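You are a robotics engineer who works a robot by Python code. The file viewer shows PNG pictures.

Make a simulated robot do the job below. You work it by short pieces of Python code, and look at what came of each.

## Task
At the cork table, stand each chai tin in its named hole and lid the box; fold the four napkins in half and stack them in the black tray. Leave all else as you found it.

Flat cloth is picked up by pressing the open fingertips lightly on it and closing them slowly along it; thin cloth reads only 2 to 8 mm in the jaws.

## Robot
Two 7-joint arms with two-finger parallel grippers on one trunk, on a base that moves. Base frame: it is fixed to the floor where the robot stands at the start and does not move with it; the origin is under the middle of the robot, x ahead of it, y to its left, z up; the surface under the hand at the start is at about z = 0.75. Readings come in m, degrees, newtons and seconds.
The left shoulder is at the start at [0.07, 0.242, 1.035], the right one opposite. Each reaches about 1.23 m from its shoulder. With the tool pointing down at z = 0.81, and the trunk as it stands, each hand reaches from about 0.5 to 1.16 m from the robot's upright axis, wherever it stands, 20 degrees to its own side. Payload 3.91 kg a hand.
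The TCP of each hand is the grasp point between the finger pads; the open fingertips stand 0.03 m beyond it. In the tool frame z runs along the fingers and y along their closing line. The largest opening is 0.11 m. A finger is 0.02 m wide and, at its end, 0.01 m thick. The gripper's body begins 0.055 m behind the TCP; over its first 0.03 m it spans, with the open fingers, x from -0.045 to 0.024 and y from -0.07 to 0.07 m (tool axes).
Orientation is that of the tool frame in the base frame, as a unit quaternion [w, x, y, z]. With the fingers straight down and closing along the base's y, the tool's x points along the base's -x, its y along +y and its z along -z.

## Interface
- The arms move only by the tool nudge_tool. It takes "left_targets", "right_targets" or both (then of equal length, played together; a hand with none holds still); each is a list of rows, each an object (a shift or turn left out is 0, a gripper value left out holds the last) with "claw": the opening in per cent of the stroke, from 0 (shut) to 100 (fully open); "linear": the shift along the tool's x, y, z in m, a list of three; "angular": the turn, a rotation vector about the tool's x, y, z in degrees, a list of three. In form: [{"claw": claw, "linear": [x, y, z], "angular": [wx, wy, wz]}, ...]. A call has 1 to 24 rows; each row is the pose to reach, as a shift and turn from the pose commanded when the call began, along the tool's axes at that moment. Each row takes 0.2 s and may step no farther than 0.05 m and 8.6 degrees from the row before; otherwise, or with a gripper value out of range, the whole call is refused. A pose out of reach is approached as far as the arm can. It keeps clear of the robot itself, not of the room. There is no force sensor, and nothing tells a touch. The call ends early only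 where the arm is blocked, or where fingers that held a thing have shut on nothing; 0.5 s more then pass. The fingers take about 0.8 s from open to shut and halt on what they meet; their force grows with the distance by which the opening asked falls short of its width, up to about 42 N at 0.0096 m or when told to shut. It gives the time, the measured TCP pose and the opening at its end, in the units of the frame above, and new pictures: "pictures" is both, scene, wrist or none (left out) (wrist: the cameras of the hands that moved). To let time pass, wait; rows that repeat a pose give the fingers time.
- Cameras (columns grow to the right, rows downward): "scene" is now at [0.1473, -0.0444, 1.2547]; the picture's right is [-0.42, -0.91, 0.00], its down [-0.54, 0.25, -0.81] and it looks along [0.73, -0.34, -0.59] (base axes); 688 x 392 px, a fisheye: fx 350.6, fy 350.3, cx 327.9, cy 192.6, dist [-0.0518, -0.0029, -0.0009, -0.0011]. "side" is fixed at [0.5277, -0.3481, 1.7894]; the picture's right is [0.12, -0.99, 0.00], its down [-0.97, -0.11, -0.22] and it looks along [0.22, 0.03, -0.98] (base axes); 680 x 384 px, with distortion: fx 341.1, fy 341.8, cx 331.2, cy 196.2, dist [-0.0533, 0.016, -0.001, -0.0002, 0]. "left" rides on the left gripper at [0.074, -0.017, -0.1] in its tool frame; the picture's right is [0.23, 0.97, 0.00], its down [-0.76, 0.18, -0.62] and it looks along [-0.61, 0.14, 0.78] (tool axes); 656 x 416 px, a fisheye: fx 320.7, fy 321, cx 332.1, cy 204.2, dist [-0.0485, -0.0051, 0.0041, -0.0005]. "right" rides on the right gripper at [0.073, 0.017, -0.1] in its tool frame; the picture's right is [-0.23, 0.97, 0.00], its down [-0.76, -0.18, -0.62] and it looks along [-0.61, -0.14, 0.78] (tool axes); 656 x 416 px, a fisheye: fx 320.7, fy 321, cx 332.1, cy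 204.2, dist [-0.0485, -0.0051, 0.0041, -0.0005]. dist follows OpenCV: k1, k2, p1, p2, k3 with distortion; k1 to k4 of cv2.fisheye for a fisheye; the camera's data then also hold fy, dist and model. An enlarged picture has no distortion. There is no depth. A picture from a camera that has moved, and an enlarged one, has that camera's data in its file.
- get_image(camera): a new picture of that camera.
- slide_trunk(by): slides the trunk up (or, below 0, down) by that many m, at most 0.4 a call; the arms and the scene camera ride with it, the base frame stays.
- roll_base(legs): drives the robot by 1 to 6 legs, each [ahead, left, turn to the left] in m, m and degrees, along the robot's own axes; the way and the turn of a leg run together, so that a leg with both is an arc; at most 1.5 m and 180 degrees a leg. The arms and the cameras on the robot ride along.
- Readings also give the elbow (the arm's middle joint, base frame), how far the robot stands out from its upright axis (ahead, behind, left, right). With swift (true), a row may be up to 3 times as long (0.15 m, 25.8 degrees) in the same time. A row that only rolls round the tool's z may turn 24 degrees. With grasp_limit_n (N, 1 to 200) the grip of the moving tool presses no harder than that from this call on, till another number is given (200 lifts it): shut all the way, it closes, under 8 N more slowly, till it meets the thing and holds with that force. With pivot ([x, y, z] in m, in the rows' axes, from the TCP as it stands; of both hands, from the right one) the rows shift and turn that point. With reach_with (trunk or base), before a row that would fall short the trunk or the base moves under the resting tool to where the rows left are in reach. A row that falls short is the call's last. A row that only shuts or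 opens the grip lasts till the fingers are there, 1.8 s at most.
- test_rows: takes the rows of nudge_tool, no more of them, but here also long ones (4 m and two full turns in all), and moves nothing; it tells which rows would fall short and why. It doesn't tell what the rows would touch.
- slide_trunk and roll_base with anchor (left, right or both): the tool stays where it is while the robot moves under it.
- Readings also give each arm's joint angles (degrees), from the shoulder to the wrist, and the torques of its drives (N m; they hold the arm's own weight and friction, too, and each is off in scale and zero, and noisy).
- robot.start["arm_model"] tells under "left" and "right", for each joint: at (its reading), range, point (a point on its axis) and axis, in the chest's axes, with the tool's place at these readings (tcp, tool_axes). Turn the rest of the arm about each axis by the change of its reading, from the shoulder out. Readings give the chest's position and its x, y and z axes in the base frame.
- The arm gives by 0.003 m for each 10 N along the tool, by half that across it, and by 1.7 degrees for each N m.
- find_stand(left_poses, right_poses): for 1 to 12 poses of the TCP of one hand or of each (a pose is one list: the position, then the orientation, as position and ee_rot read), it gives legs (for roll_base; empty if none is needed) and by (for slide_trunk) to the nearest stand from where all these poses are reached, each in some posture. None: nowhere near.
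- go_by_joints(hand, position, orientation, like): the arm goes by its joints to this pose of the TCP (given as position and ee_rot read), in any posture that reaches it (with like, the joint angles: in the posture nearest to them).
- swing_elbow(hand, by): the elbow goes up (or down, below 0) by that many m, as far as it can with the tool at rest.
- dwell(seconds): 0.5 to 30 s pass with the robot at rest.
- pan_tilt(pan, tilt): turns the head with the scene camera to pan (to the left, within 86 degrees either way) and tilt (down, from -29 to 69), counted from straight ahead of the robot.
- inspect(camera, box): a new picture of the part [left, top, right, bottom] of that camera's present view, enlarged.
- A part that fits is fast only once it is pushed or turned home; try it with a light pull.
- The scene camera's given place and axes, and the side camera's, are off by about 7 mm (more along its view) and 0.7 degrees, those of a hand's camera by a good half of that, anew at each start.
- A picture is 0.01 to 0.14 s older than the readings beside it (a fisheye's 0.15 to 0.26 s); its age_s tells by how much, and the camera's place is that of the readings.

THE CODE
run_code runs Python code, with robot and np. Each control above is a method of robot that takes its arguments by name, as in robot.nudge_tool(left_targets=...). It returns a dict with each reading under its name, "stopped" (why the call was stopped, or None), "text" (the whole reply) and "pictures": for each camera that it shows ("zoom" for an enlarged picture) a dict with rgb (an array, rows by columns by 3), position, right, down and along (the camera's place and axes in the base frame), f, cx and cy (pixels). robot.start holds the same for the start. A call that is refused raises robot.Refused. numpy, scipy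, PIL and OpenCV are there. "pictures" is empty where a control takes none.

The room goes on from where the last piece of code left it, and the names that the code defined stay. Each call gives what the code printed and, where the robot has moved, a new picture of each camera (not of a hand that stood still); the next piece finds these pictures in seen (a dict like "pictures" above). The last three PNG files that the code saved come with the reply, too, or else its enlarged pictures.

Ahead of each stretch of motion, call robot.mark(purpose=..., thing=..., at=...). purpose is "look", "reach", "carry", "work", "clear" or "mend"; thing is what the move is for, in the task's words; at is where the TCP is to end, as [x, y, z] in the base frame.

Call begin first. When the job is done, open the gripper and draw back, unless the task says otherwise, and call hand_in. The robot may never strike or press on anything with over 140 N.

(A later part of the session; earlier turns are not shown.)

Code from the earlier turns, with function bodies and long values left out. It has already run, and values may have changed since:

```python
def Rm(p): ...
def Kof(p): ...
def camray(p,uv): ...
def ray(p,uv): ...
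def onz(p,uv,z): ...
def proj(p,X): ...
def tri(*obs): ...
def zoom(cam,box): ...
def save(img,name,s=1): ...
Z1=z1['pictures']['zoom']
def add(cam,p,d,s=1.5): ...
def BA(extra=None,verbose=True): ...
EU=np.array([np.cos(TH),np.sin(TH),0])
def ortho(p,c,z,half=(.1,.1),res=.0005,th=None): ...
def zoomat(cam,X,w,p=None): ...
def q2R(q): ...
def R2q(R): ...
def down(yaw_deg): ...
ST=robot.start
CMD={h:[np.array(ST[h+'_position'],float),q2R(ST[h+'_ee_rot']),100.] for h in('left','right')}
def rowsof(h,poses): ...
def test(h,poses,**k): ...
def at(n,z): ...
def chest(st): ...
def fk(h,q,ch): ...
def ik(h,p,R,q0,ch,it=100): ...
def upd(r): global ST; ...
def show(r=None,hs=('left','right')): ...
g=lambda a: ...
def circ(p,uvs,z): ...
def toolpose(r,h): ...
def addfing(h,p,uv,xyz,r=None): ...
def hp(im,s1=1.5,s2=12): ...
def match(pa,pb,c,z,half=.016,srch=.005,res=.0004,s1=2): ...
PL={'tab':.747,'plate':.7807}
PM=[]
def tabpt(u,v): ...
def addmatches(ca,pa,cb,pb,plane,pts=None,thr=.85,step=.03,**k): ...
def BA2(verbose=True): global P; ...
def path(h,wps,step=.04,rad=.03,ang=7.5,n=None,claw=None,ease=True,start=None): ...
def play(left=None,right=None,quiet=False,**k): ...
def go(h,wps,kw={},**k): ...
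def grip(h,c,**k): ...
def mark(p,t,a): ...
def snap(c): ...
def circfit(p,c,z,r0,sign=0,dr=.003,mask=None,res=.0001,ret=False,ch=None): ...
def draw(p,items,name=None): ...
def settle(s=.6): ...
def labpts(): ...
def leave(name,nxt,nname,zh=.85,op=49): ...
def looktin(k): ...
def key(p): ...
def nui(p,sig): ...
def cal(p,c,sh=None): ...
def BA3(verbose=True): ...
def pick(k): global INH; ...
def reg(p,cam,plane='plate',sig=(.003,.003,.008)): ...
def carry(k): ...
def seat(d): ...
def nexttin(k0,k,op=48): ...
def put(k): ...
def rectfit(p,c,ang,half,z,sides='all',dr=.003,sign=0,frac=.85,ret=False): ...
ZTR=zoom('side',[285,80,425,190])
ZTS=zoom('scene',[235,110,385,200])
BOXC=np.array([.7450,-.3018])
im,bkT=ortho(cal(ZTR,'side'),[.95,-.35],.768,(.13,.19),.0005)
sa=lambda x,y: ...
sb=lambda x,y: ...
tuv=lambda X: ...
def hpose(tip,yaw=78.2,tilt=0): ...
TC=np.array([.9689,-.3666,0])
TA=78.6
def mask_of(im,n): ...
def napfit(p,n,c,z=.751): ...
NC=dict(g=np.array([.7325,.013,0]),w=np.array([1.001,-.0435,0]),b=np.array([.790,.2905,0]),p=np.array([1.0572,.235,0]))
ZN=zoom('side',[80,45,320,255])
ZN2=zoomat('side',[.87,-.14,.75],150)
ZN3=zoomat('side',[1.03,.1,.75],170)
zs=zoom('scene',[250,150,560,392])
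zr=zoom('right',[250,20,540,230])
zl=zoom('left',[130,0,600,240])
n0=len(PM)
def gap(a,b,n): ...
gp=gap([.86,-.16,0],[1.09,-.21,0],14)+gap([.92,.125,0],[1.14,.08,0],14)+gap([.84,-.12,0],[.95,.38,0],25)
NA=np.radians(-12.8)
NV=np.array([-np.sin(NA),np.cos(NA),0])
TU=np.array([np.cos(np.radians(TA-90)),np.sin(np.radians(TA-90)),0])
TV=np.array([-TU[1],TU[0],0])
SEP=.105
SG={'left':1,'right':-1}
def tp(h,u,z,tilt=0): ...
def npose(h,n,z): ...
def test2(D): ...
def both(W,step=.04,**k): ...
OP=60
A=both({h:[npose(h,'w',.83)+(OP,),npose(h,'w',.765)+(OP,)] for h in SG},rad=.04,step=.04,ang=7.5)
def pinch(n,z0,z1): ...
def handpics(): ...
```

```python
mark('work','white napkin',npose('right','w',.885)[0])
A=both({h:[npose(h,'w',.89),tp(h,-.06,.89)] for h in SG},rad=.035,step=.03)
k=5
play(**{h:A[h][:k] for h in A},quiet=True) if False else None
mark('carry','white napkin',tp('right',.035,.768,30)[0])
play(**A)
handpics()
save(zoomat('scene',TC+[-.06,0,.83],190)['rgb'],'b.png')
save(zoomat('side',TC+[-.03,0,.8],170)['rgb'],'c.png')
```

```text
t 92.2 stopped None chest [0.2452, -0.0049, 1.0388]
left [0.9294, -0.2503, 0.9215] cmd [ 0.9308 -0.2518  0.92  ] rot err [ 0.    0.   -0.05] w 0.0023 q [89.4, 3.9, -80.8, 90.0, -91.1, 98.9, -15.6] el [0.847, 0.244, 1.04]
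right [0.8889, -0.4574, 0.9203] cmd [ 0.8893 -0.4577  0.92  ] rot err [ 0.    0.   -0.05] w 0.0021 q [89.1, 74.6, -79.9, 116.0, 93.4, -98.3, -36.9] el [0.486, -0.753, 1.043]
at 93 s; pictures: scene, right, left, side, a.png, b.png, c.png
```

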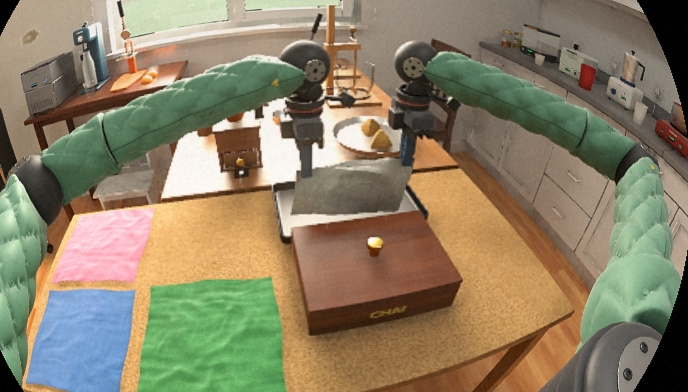

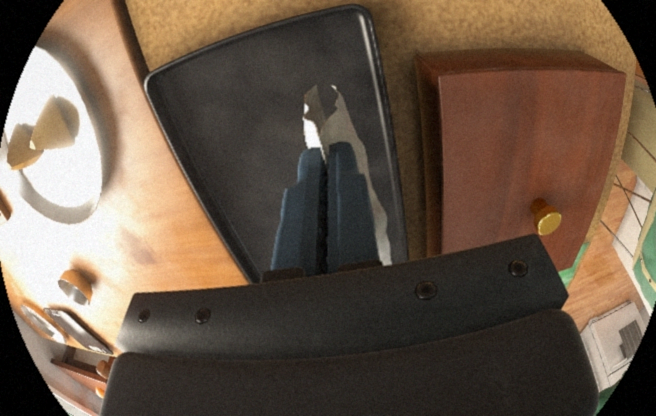

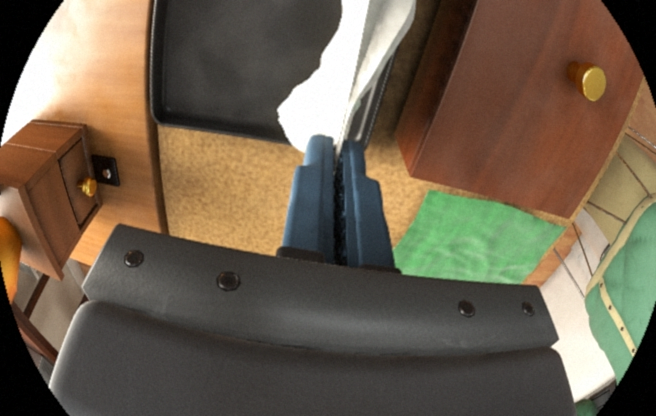

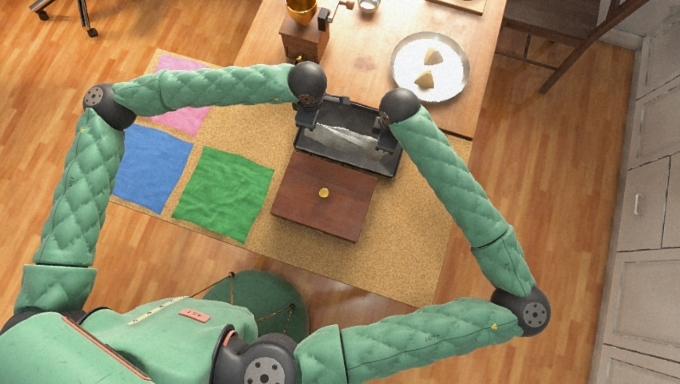

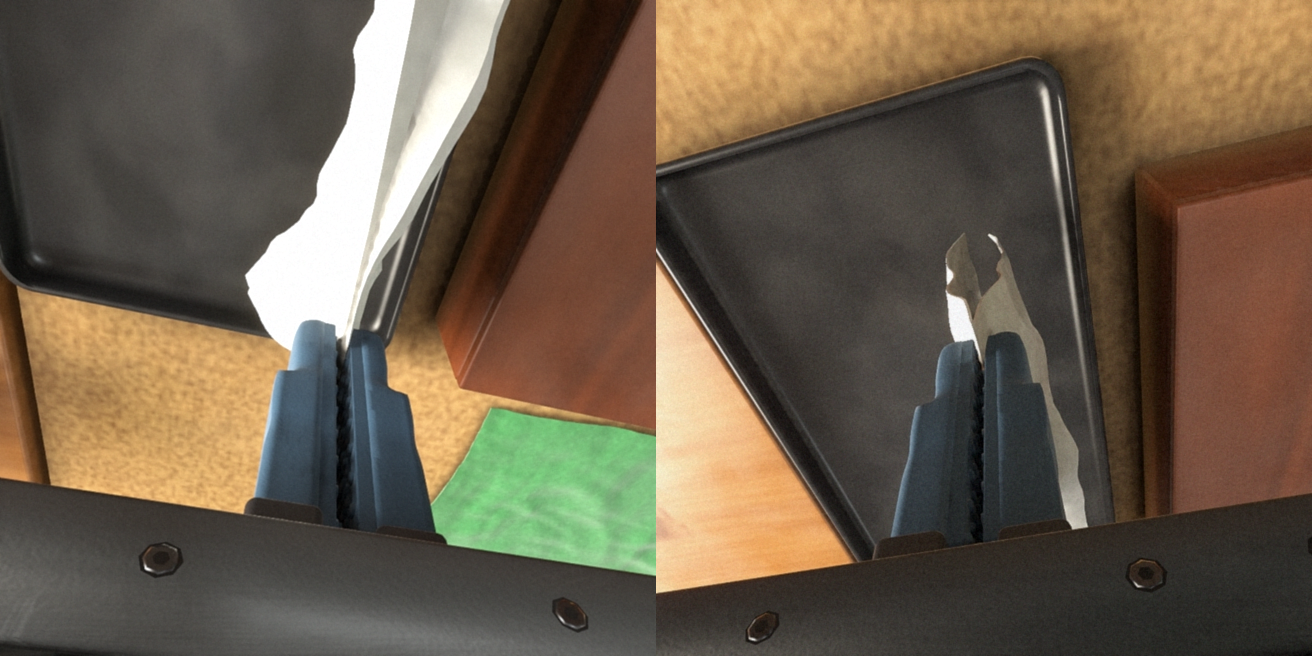

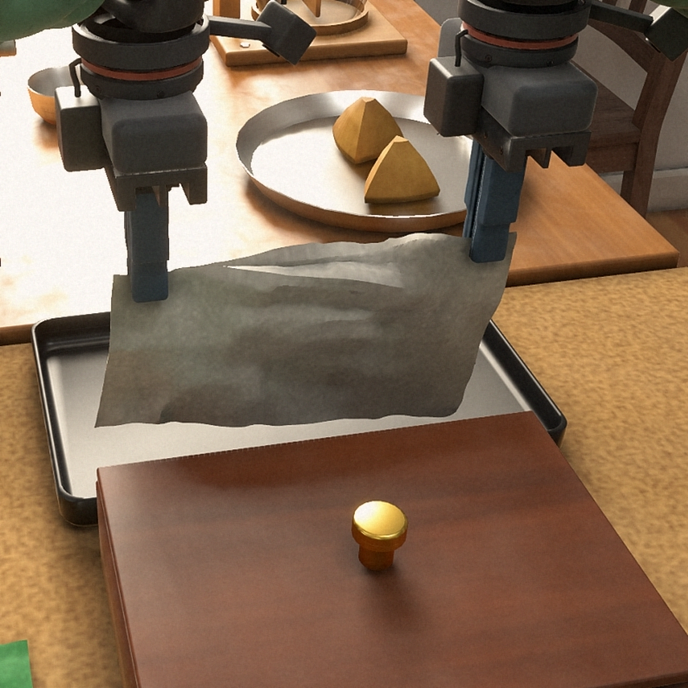

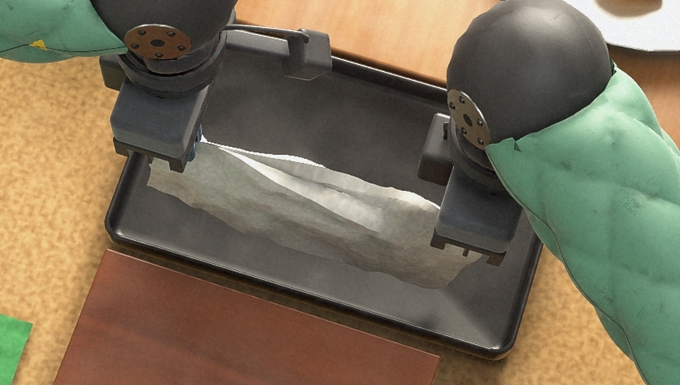

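```python
zs=cal(zoomat('scene',TC+[-.06,0,.83],190),'scene'); zd=cal(zoomat('side',TC+[-.03,0,.8],170),'side')
tuv=lambda X:np.array([(X-TC)@TU,(X-TC)@TV,X[2]])
for u,v in(((95,427),(147,183)),((455,415),(445,289)),((227,266),(222,147))):
    X,e=tri((zs,u),(zd,v)); print(tuv(X),e)
print('box far wall u',tuv(np.r_[BOXC,0]+.099*EU))
# tray floor: the diagonal shading line seen from two cameras
for z in(.750,.752,.754,.756):
    a=[onz(cal(ZTR,'side'),proj(cal(ZTR,'side'),bkT(*q)),z) for q in((350,205),(690,395))]
    b=[onz(cal(ZTS,'scene'),proj(cal(ZTS,'scene'),bkT(*q)),z) for q in((175,662-520),(520,855-520))]
    d=(a[1]-a[0])/np.linalg.norm(a[1]-a[0]); print(z,[round(np.cross(d,x-a[0])[2],4) for x in b])
```

```text
[-0.0615  0.1415  0.7926] [0.0004, 0.0004]
[-0.0608 -0.106   0.7593] [0.0008, 0.0008]
[-0.069   0.0676  0.9097] [0.0085, 0.0085]
box far wall u [-0.1333  0.0186  0.    ]
0.75 [np.float64(0.0081), np.float64(0.008)]
0.752 [np.float64(0.0055), np.float64(0.0054)]
0.754 [np.float64(0.003), np.float64(0.0028)]
0.756 [np.float64(0.0004), np.float64(0.0003)]
at 93 s; pictures: 191_zoom.png, 193_zoom.png
```

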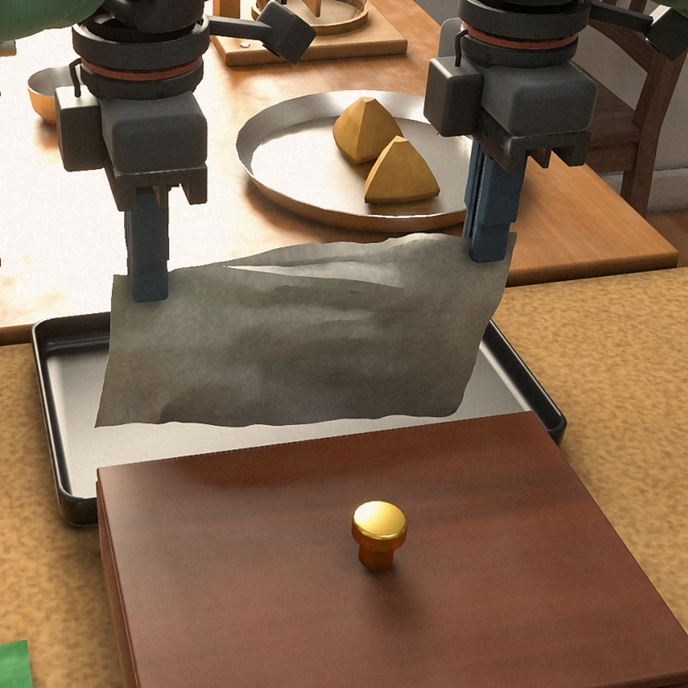

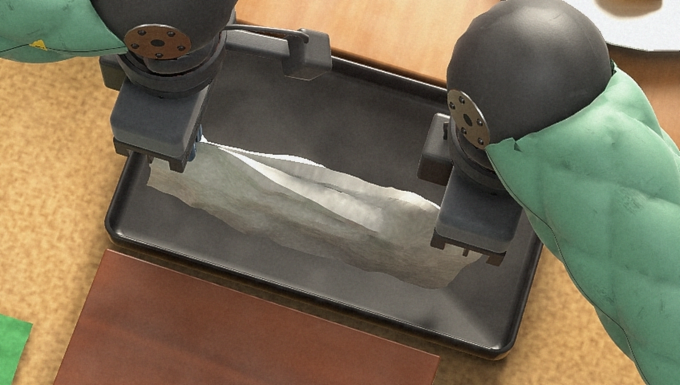

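```python
zr=cal(zoom('right',[270,50,390,170]),'right'); save(zr['rgb'],'a.png')
zs2=cal(zoom('scene',[375,155,435,215]),'scene'); save(zs2['rgb'],'b.png')
zd2=cal(zoom('side',[325,115,415,175]),'side'); save(zd2['rgb'],'c.png')
```

```text
at 93 s; pictures: a.png, b.png, c.png
```

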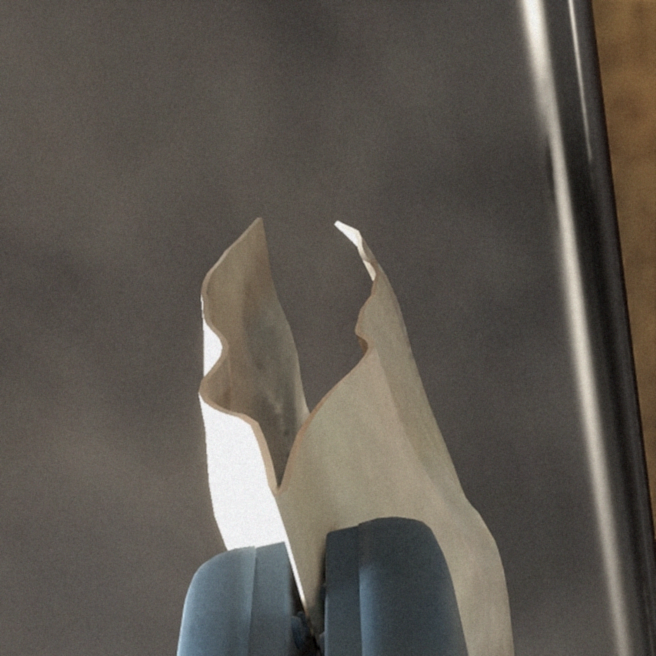

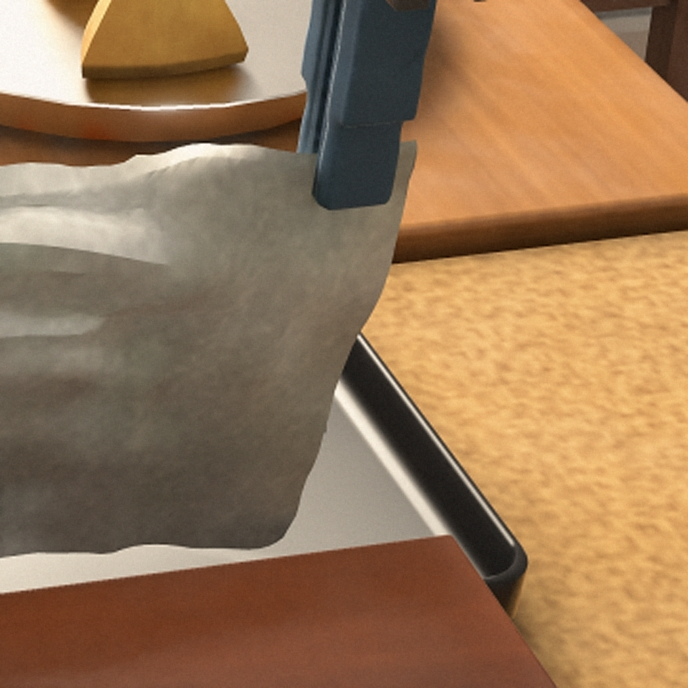

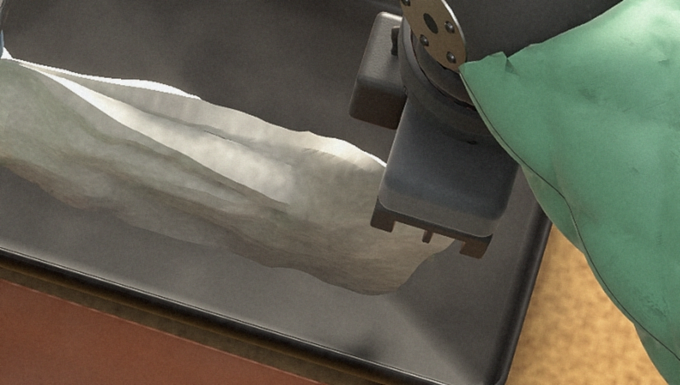

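```python
for ob in (((zr,(358,232)),(zs2,(275,545))),((zr,(358,232)),(zd2,(380,294))),((zs2,(275,545)),(zd2,(380,294))),((zr,(336,222)),(zs2,(292,520)))):
    X,e=tri(*ob); print(tuv(X),e)
def onu(p,uv,u):
    d=ray(p,uv)[0];o=p['position']; return tuv(o+d*(u-(o-TC)@TU)/(d@TU))
print('top right',onu(zs2,(415,141),-.06),'tip',onu(zs2,(355,208),-.071),'top left',onu(zs,(113,276),-.06),onu(zs,(150,301),-.071))
```

```text
[-0.0643 -0.1004  0.764 ] [0.0007, 0.0007]
[-0.0638 -0.0993  0.7616] [0.0003, 0.0003]
[-0.0651 -0.1     0.7643] [0.0006, 0.0006]
[-0.062  -0.1054  0.7714] [0.0012, 0.0012]
top right [-0.06  -0.126  0.901] tip [-0.071  -0.1051  0.8882] top left [-0.06   0.125  0.901] [-0.071   0.1056  0.8882]
at 93 s; pictures: none, as the robot has not moved
```

```python
def lay(z0,dz={'left':0,'right':0},uend=.046,zend=.014,hang=.115):
    W={}
    for h in SG:
        L=hang+dz[h]
        W[h]=[tp(h,-.082,z0+L+.008),tp(h,-.074,z0+L-.005),tp(h,-.038,z0+L-.02,6),tp(h,.005,z0+.45*L+.003,18),tp(h,uend,z0+zend,30)]
    return W
A=both(lay(.755,{'left':-.017,'right':.005}),step=.016,rad=.015,ang=5)
print(len(A['left']))
play(**A)
handpics()
save(zoomat('scene',TC+[0,0,.77],170)['rgb'],'b.png')
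save(zoomat('side',TC+[0,0,.77],150)['rgb'],'c.png')
```

```text
15
t 96.1 stopped None chest [0.2471, -0.0052, 1.0384]
left [1.0478, -0.2746, 0.7977] cmd [ 1.0494 -0.2758  0.795 ] rot err [-0.33 -0.21  0.05] w 0.0021 q [85.5, -10.2, -89.8, 47.3, -72.3, 107.4, -41.2] el [0.829, 0.112, 0.998]
right [1.0072, -0.4816, 0.7953] cmd [ 1.0079 -0.4817  0.795 ] rot err [-0.38 -0.03 -0.18] w 0.0021 q [82.2, 57.8, -85.6, 83.6, 104.3, -110.4, -49.5] el [0.624, -0.679, 0.999]
at 96 s; pictures: scene, right, left, side, a.png, b.png, c.png
```

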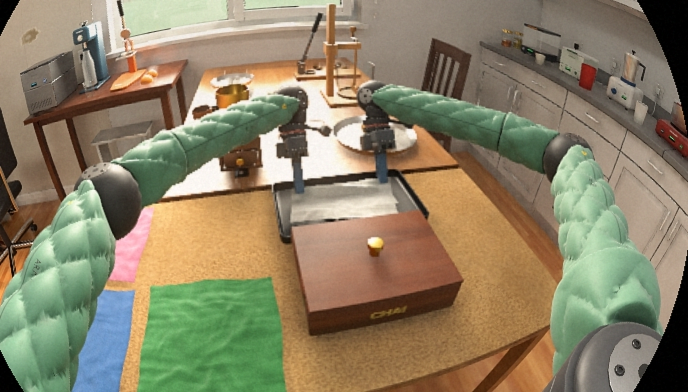

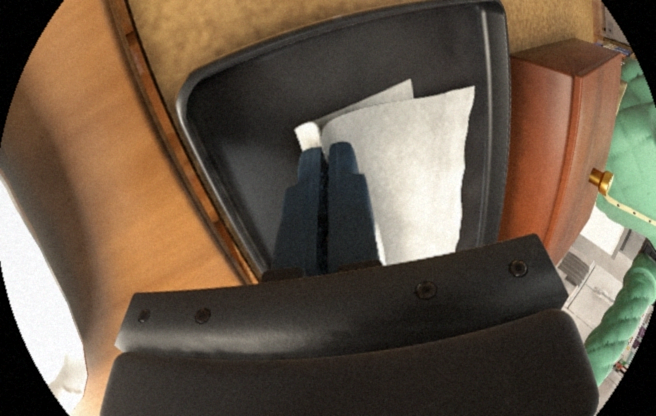

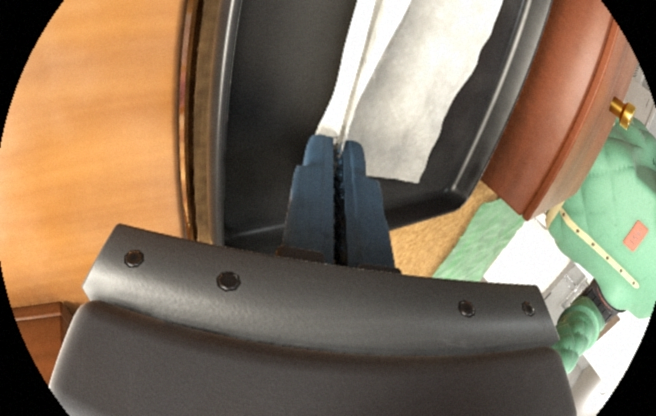

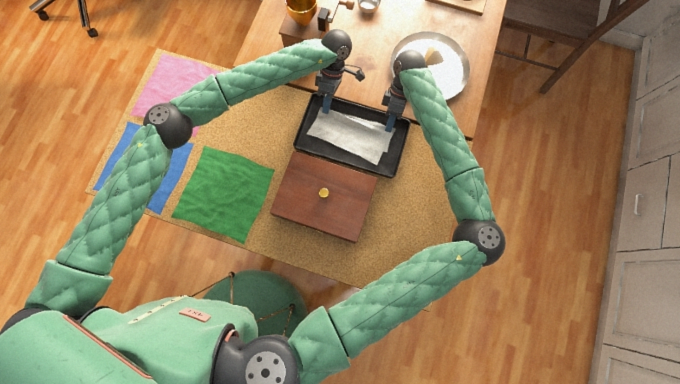

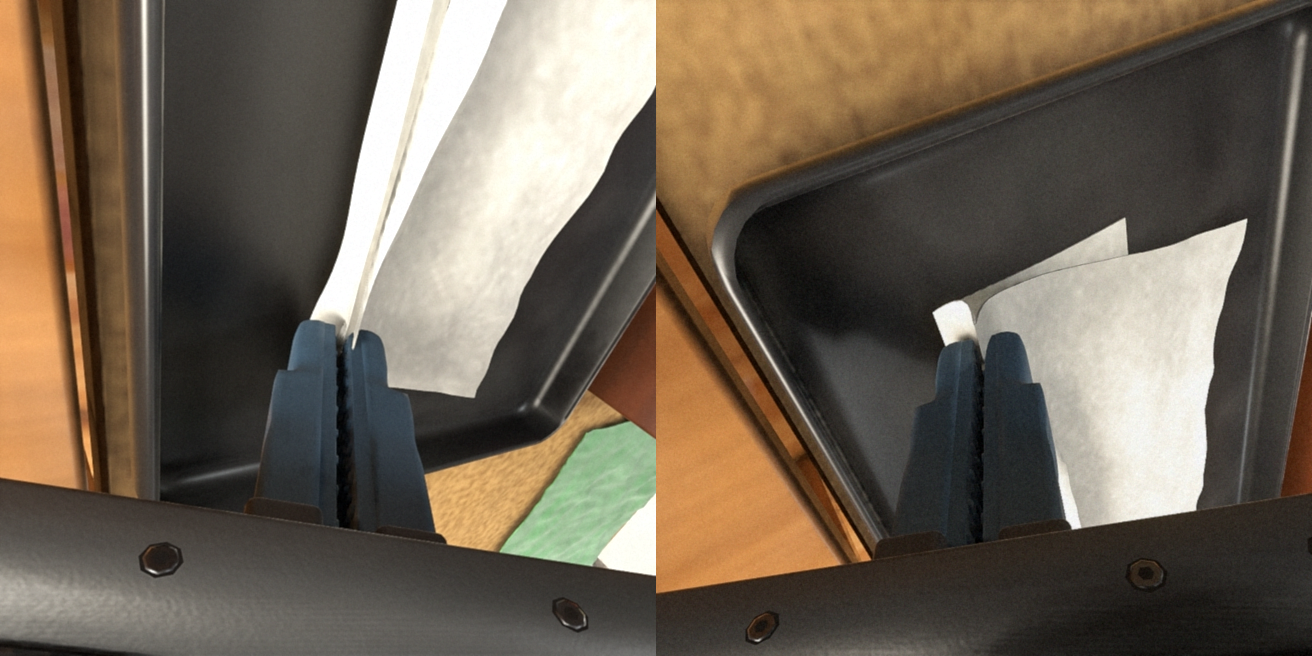

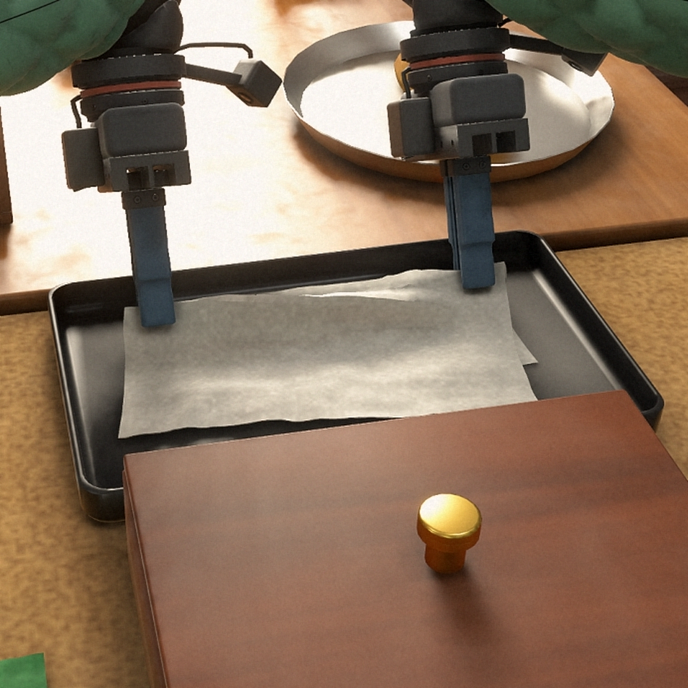

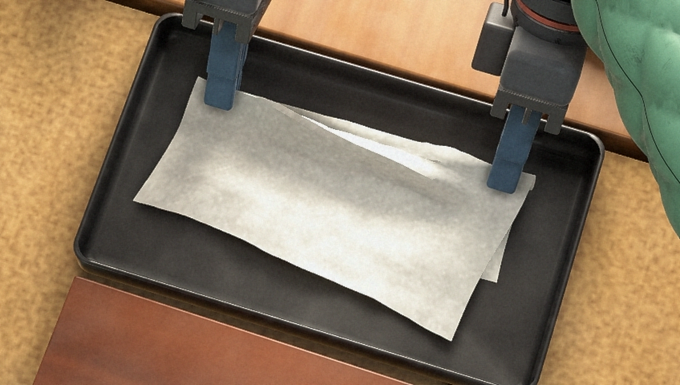

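```python
zd=cal(zoomat('side',TC+[0,0,.77],150),'side')
for n,u,z in(('topR',(451,341),.758),('botR',(498,282),.756),('topL',(133,201),.758),('creaseR',(535,176),.782),('creaseL',(198,76),.782)): print(n,tuv(onz(zd,u,z)))
zr=zoom('right',[275,60,435,190]); zl=zoom('left',[285,80,445,220]); save(np.hstack([zl['rgb'],zr['rgb']]),'a.png')
save(zoom('scene',[370,165,420,220])['rgb'],'b.png')
```

```text
topR [-0.0765 -0.1051  0.758 ]
botR [-0.0233 -0.1246  0.756 ]
topL [-0.0454  0.1418  0.758 ]
creaseR [ 0.0501 -0.1266  0.782 ]
creaseL [0.0503 0.1235 0.782 ]
at 96 s; pictures: a.png, b.png
```

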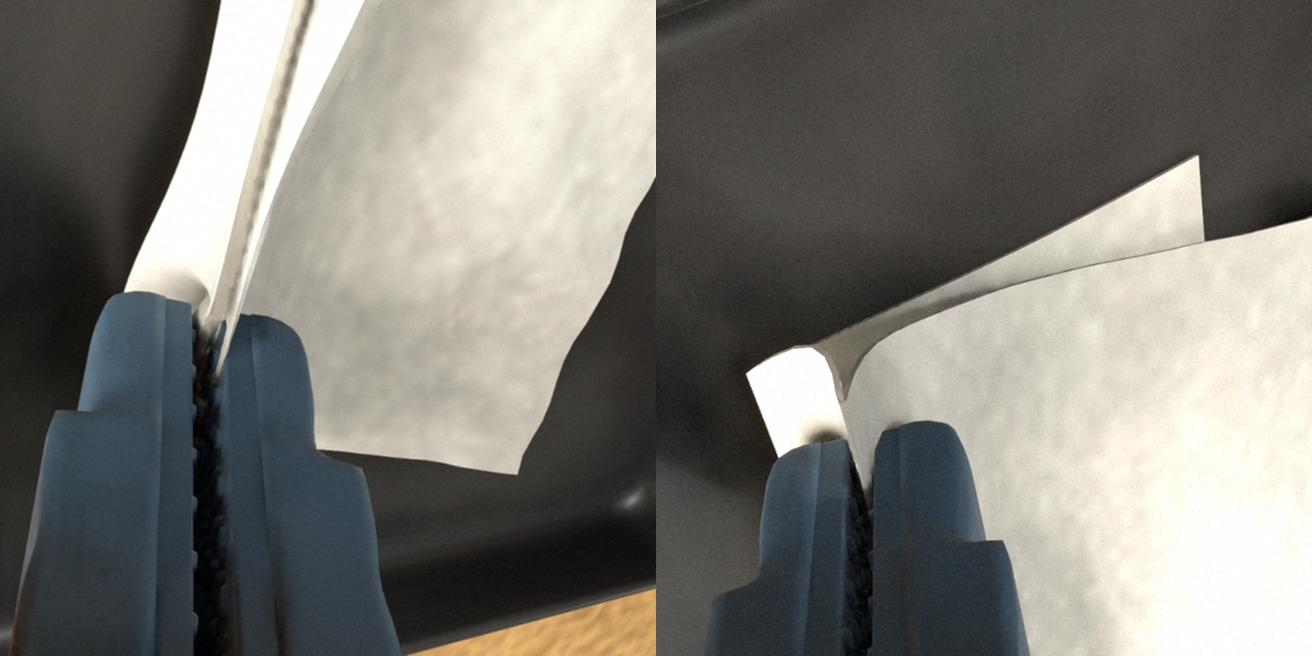

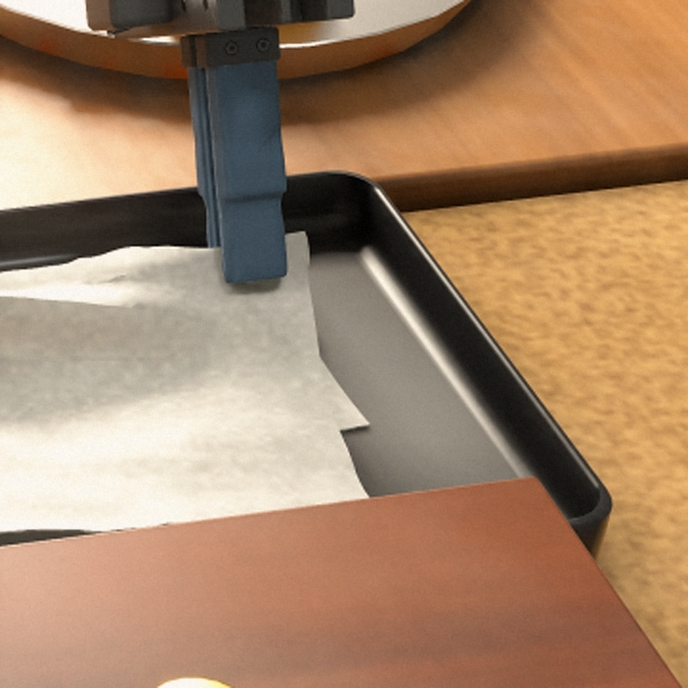

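```python
def tq(h,u,z,tilt=0,v=0): return hpose(TC+u*TU+(SG[h]*SEP+v)*TV+[0,0,z],TA,tilt)
print(test2({h:[tq(h,.065,.895,0,-.005),tq(h,-.045,.769,-15,-.005)] for h in SG}))
mark('mend','white napkin',tq('right',-.045,.769,-15)[0])
A=both({'left':[tq('left',.055,.83,12,-.003),tq('left',.072,.885,0,-.005)],'right':[tq('right',.052,.84,12,-.003),tq('right',.062,.90,0,-.005)]},step=.022,ang=5.5)
play(**A)
handpics()
ZS3=zoomat('scene',TC+[.06,0,.82],170); ZD3=zoomat('side',TC+[.06,0,.8],150); save(ZS3['rgb'],'b.png'); save(ZD3['rgb'],'c.png')
```

```text
every row is in reach
t 98.3 stopped None chest [0.2463, -0.0055, 1.0401]
left [1.0578, -0.2818, 0.9176] cmd [ 1.0592 -0.2828  0.915 ] rot err [-0.15  0.18 -0.05] w 0.0021 q [95.7, -2.8, -89.5, 67.1, -85.1, 91.7, -31.6] el [0.841, 0.18, 1.094]
right [1.0077, -0.4865, 0.9299] cmd [ 1.0079 -0.4867  0.93  ] rot err [0.  0.  0.2] w 0.0019 q [90.1, 65.6, -80.5, 98.6, 90.9, -99.2, -45.7] el [0.564, -0.719, 1.048]
at 99 s; pictures: scene, right, left, side, a.png, b.png, c.png
```

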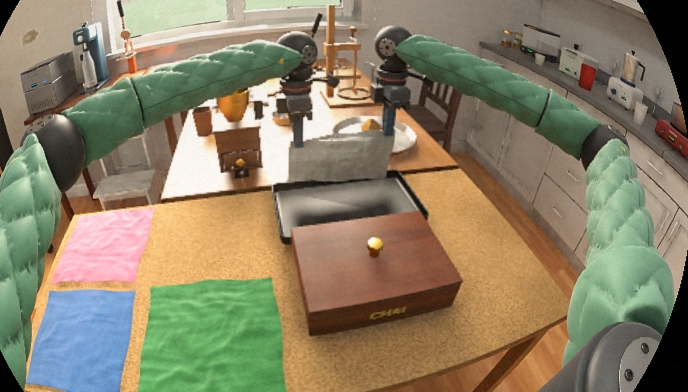

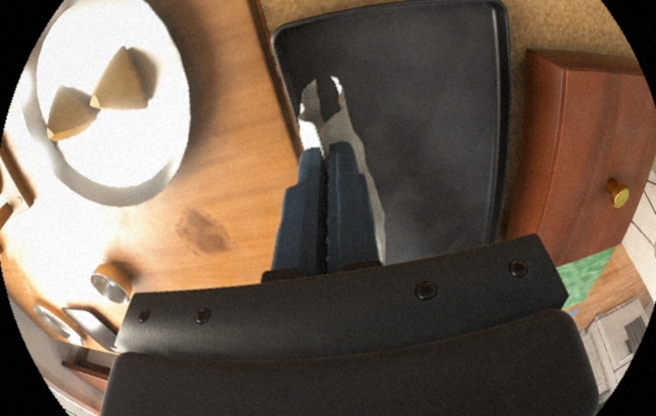

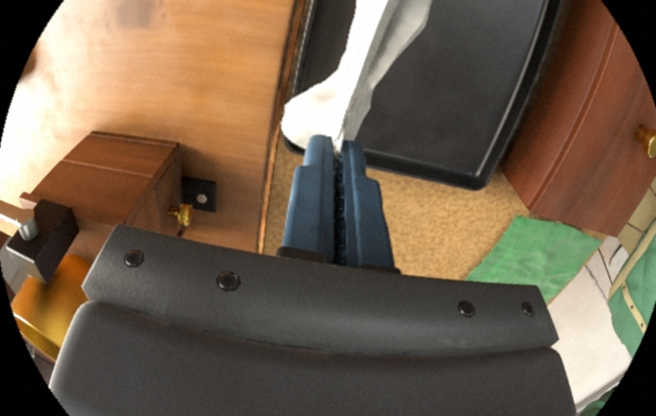

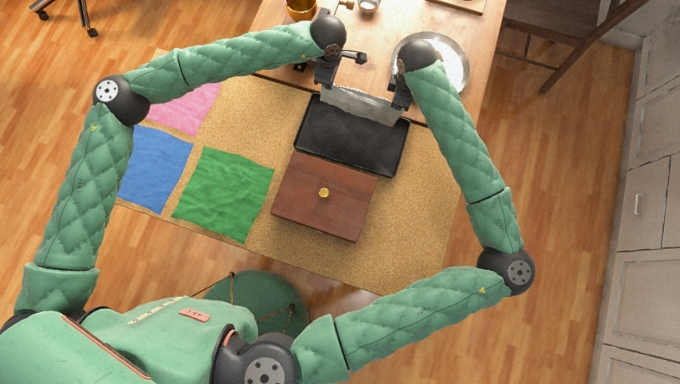

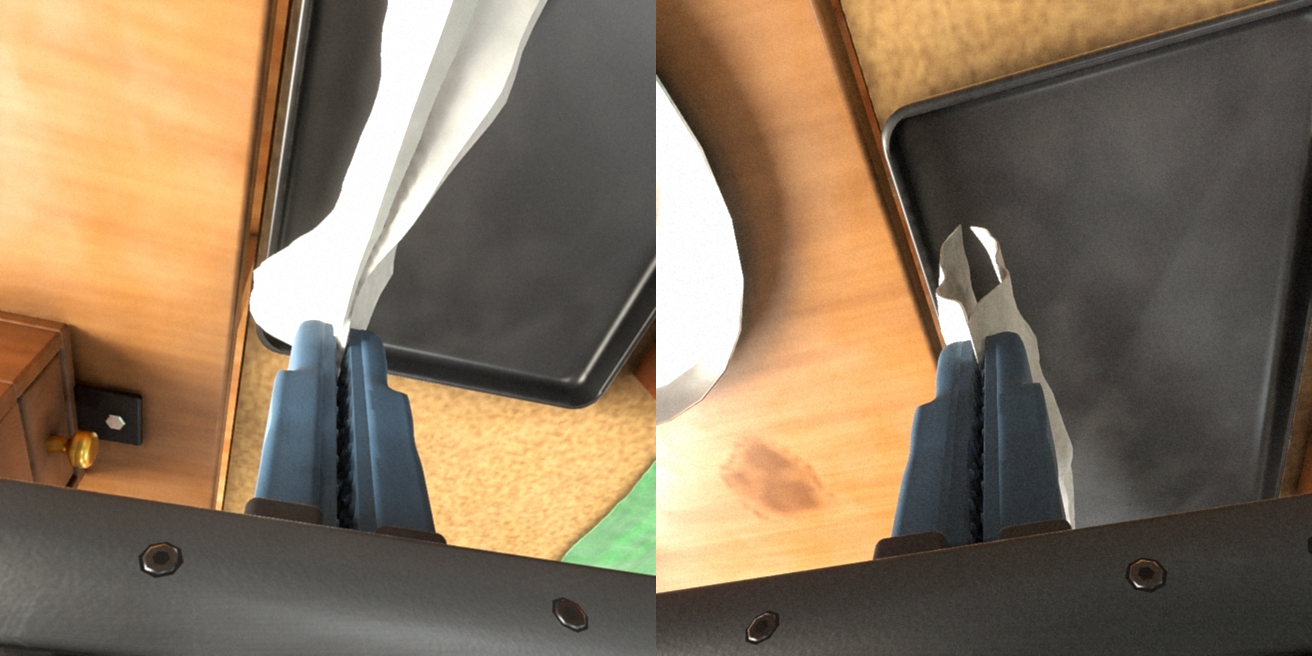

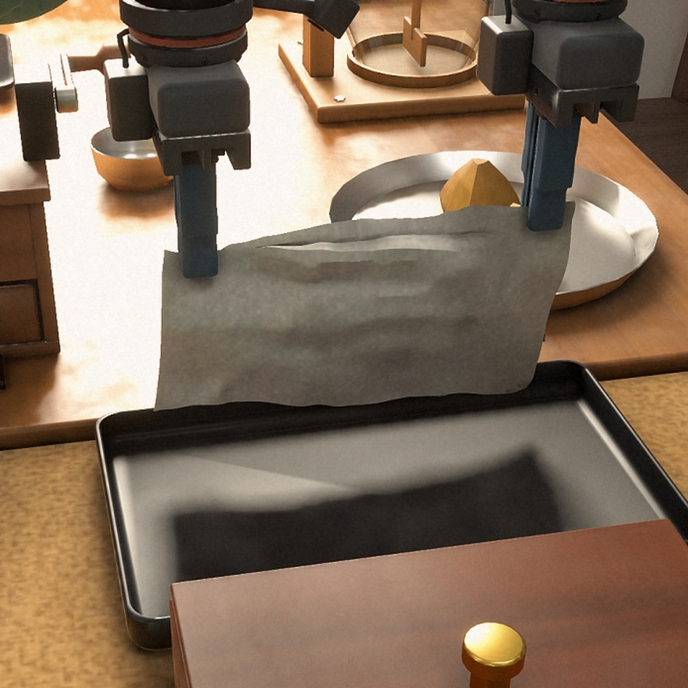

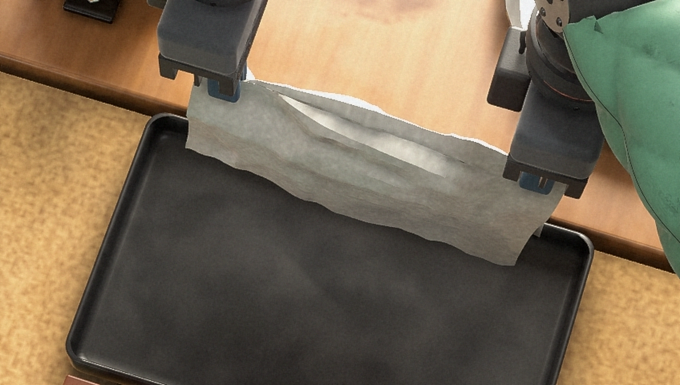

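```python
a,b=cal(ZS3,'scene'),cal(ZD3,'side')
for u,v in(((545,342),(538,238)),((528,385),(515,265)),((155,410),(186,148))):
    X,e=tri((a,u),(b,v)); print(tuv(X),e)
v=-.005
L=[(.072,.875,0),(.066,.856,0),(.05,.843,-2),(.028,.830,-5),(.003,.810,-9),(-.022,.789,-12),(-.046,.769,-15)]
Rr=[(.057,.888,0),(.049,.872,0),(.036,.853,-2),(.018,.833,-5),(-.003,.811,-9),(-.024,.789,-12),(-.045,.769,-15)]
def dense(h,L,v=0,k=2):
    a=np.array(L); t=np.arange(0,len(L)-1+1e-9,1/k)
    return [tq(h,*[np.interp(s,range(len(L)),a[:,j]) for j in range(3)],v)+(0,) for s in t]
play(left=dense('left',L,v),right=dense('right',Rr,v))
handpics()
ZS3=zoomat('scene',TC+[0,0,.77],170); ZD3=zoomat('side',TC+[0,0,.77],150); save(ZS3['rgb'],'b.png'); save(ZD3['rgb'],'c.png')
```

```text
[ 0.0676 -0.1267  0.8076] [0.0002, 0.0002]
[ 0.058  -0.1165  0.7804] [0.0021, 0.0021]
[0.0666 0.1313 0.7903] [0.0004, 0.0004]
t 102.5 stopped None chest [0.2447, -0.0047, 1.0402]
left [0.9349, -0.2564, 0.8] cmd [ 0.936  -0.2579  0.798 ] rot err [-0.1  -0.11 -0.15] w 0.0021 q [92.2, 4.9, -97.7, 96.0, -104.1, 79.4, -8.3] el [0.847, 0.254, 1.057]
right [0.8951, -0.4634, 0.798] cmd [ 0.8954 -0.4639  0.798 ] rot err [-0.12  0.06  0.09] w 0.0021 q [78.0, 78.3, -82.8, 121.6, 72.5, -78.9, -33.7] el [0.451, -0.764, 1.015]
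at 102 s; pictures: scene, right, left, side, a.png, b.png, c.png
```

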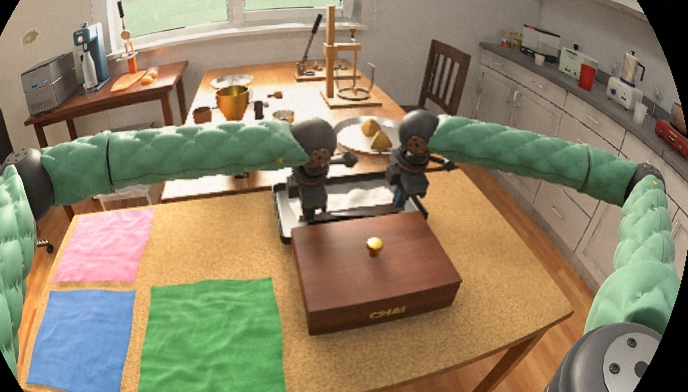

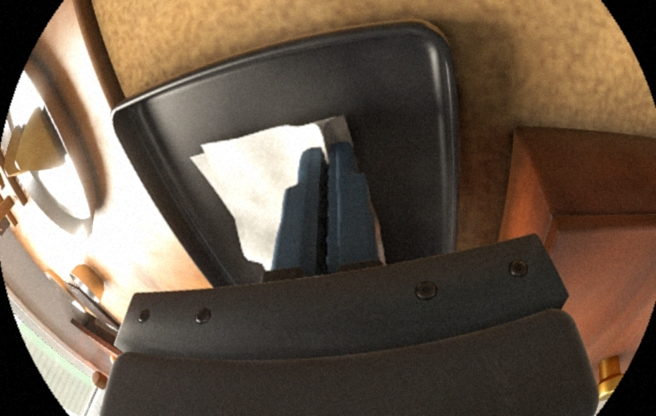

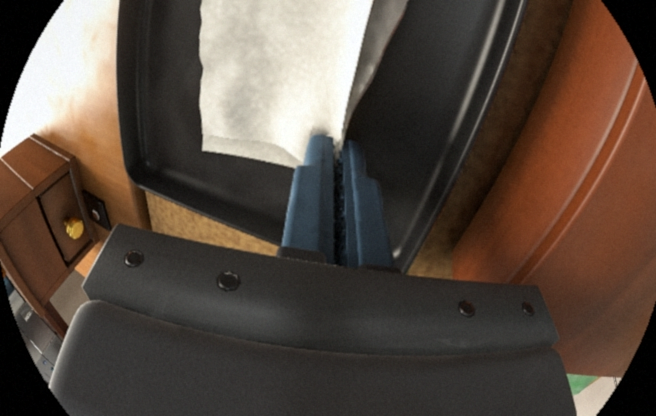

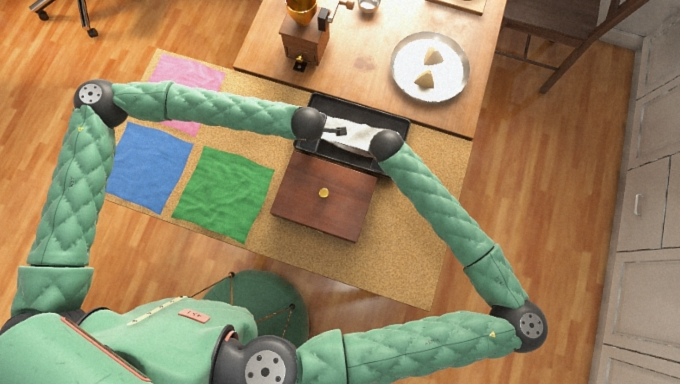

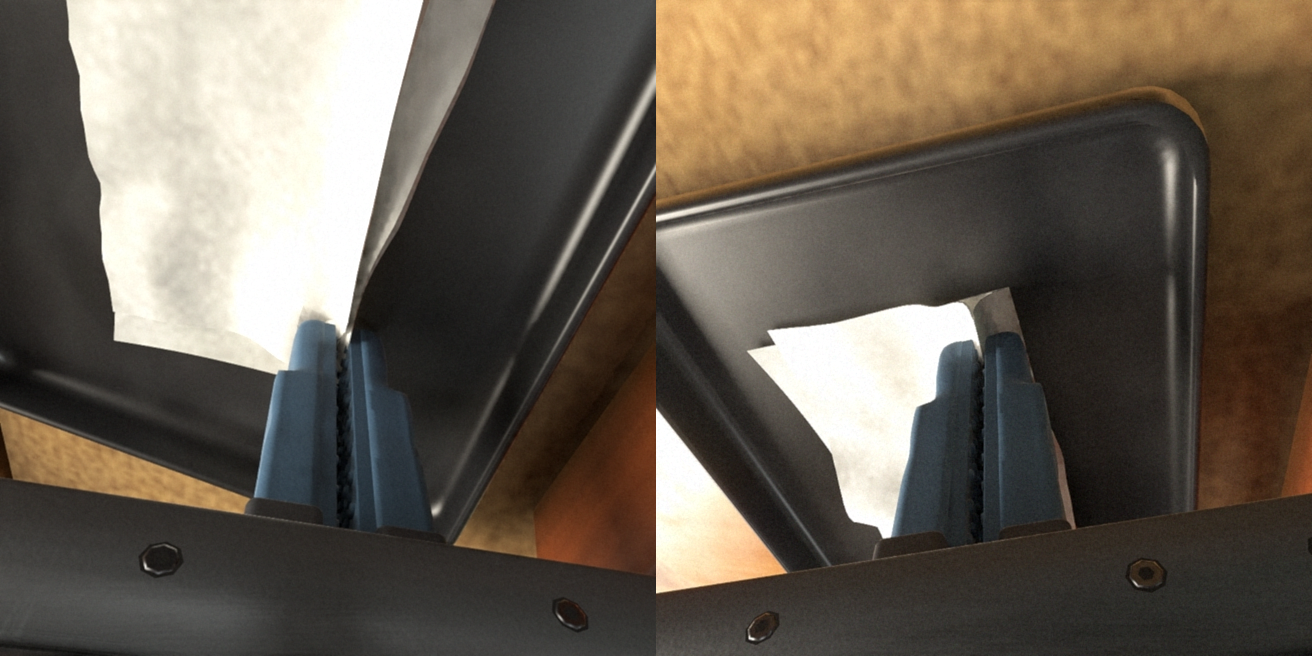

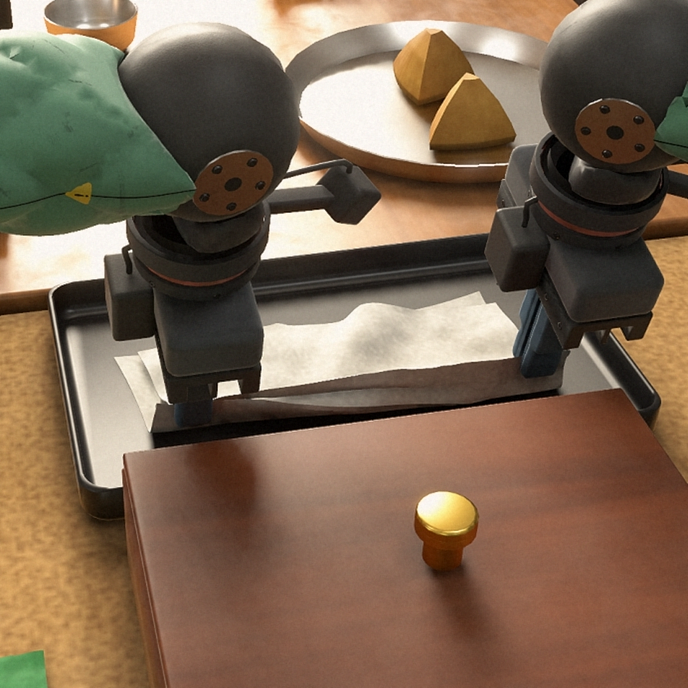

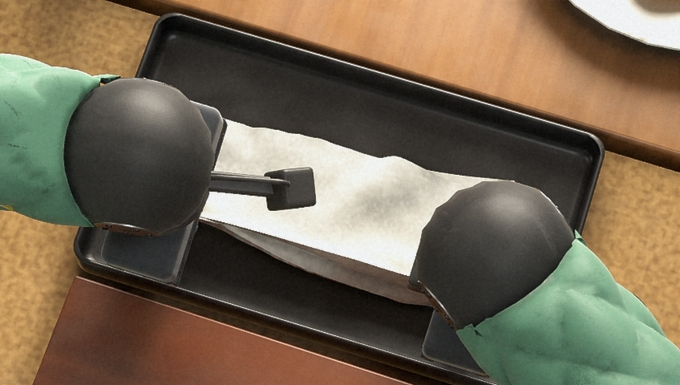

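```python
mark('clear','white napkin',tq('right',-.055,.87,0)[0])
play(**{h:[(CMD[h][0],CMD[h][1],20)] for h in SG},quiet=True)
A=both({h:[tq(h,-.055,.80,-14,-.005)+(28,),tq(h,-.055,.875,0,-.005)+(32,)] for h in SG},step=.03,ang=7)
play(**A)
handpics()
ZS3=zoomat('scene',TC+[0,0,.77],170); ZD3=zoomat('side',TC+[0,0,.77],150); save(ZS3['rgb'],'b.png'); save(ZD3['rgb'],'c.png')
```

```text
t 104.7 stopped None chest [0.2451, -0.0049, 1.0387]
left [0.9329, -0.2563, 0.9076] cmd [ 0.9348 -0.2577  0.905 ] rot err [ 0.07 -0.09 -0.21] w 0.0342 q [95.8, 3.8, -89.6, 89.1, -84.9, 90.6, -16.4] el [0.844, 0.243, 1.094]
right [0.8926, -0.4636, 0.9057] cmd [ 0.8932 -0.4636  0.905 ] rot err [-0.16  0.02  0.12] w 0.0357 q [87.5, 74.8, -79.6, 115.5, 92.2, -97.4, -37.8] el [0.485, -0.754, 1.038]
at 105 s; pictures: scene, right, left, side, a.png, b.png, c.png
```

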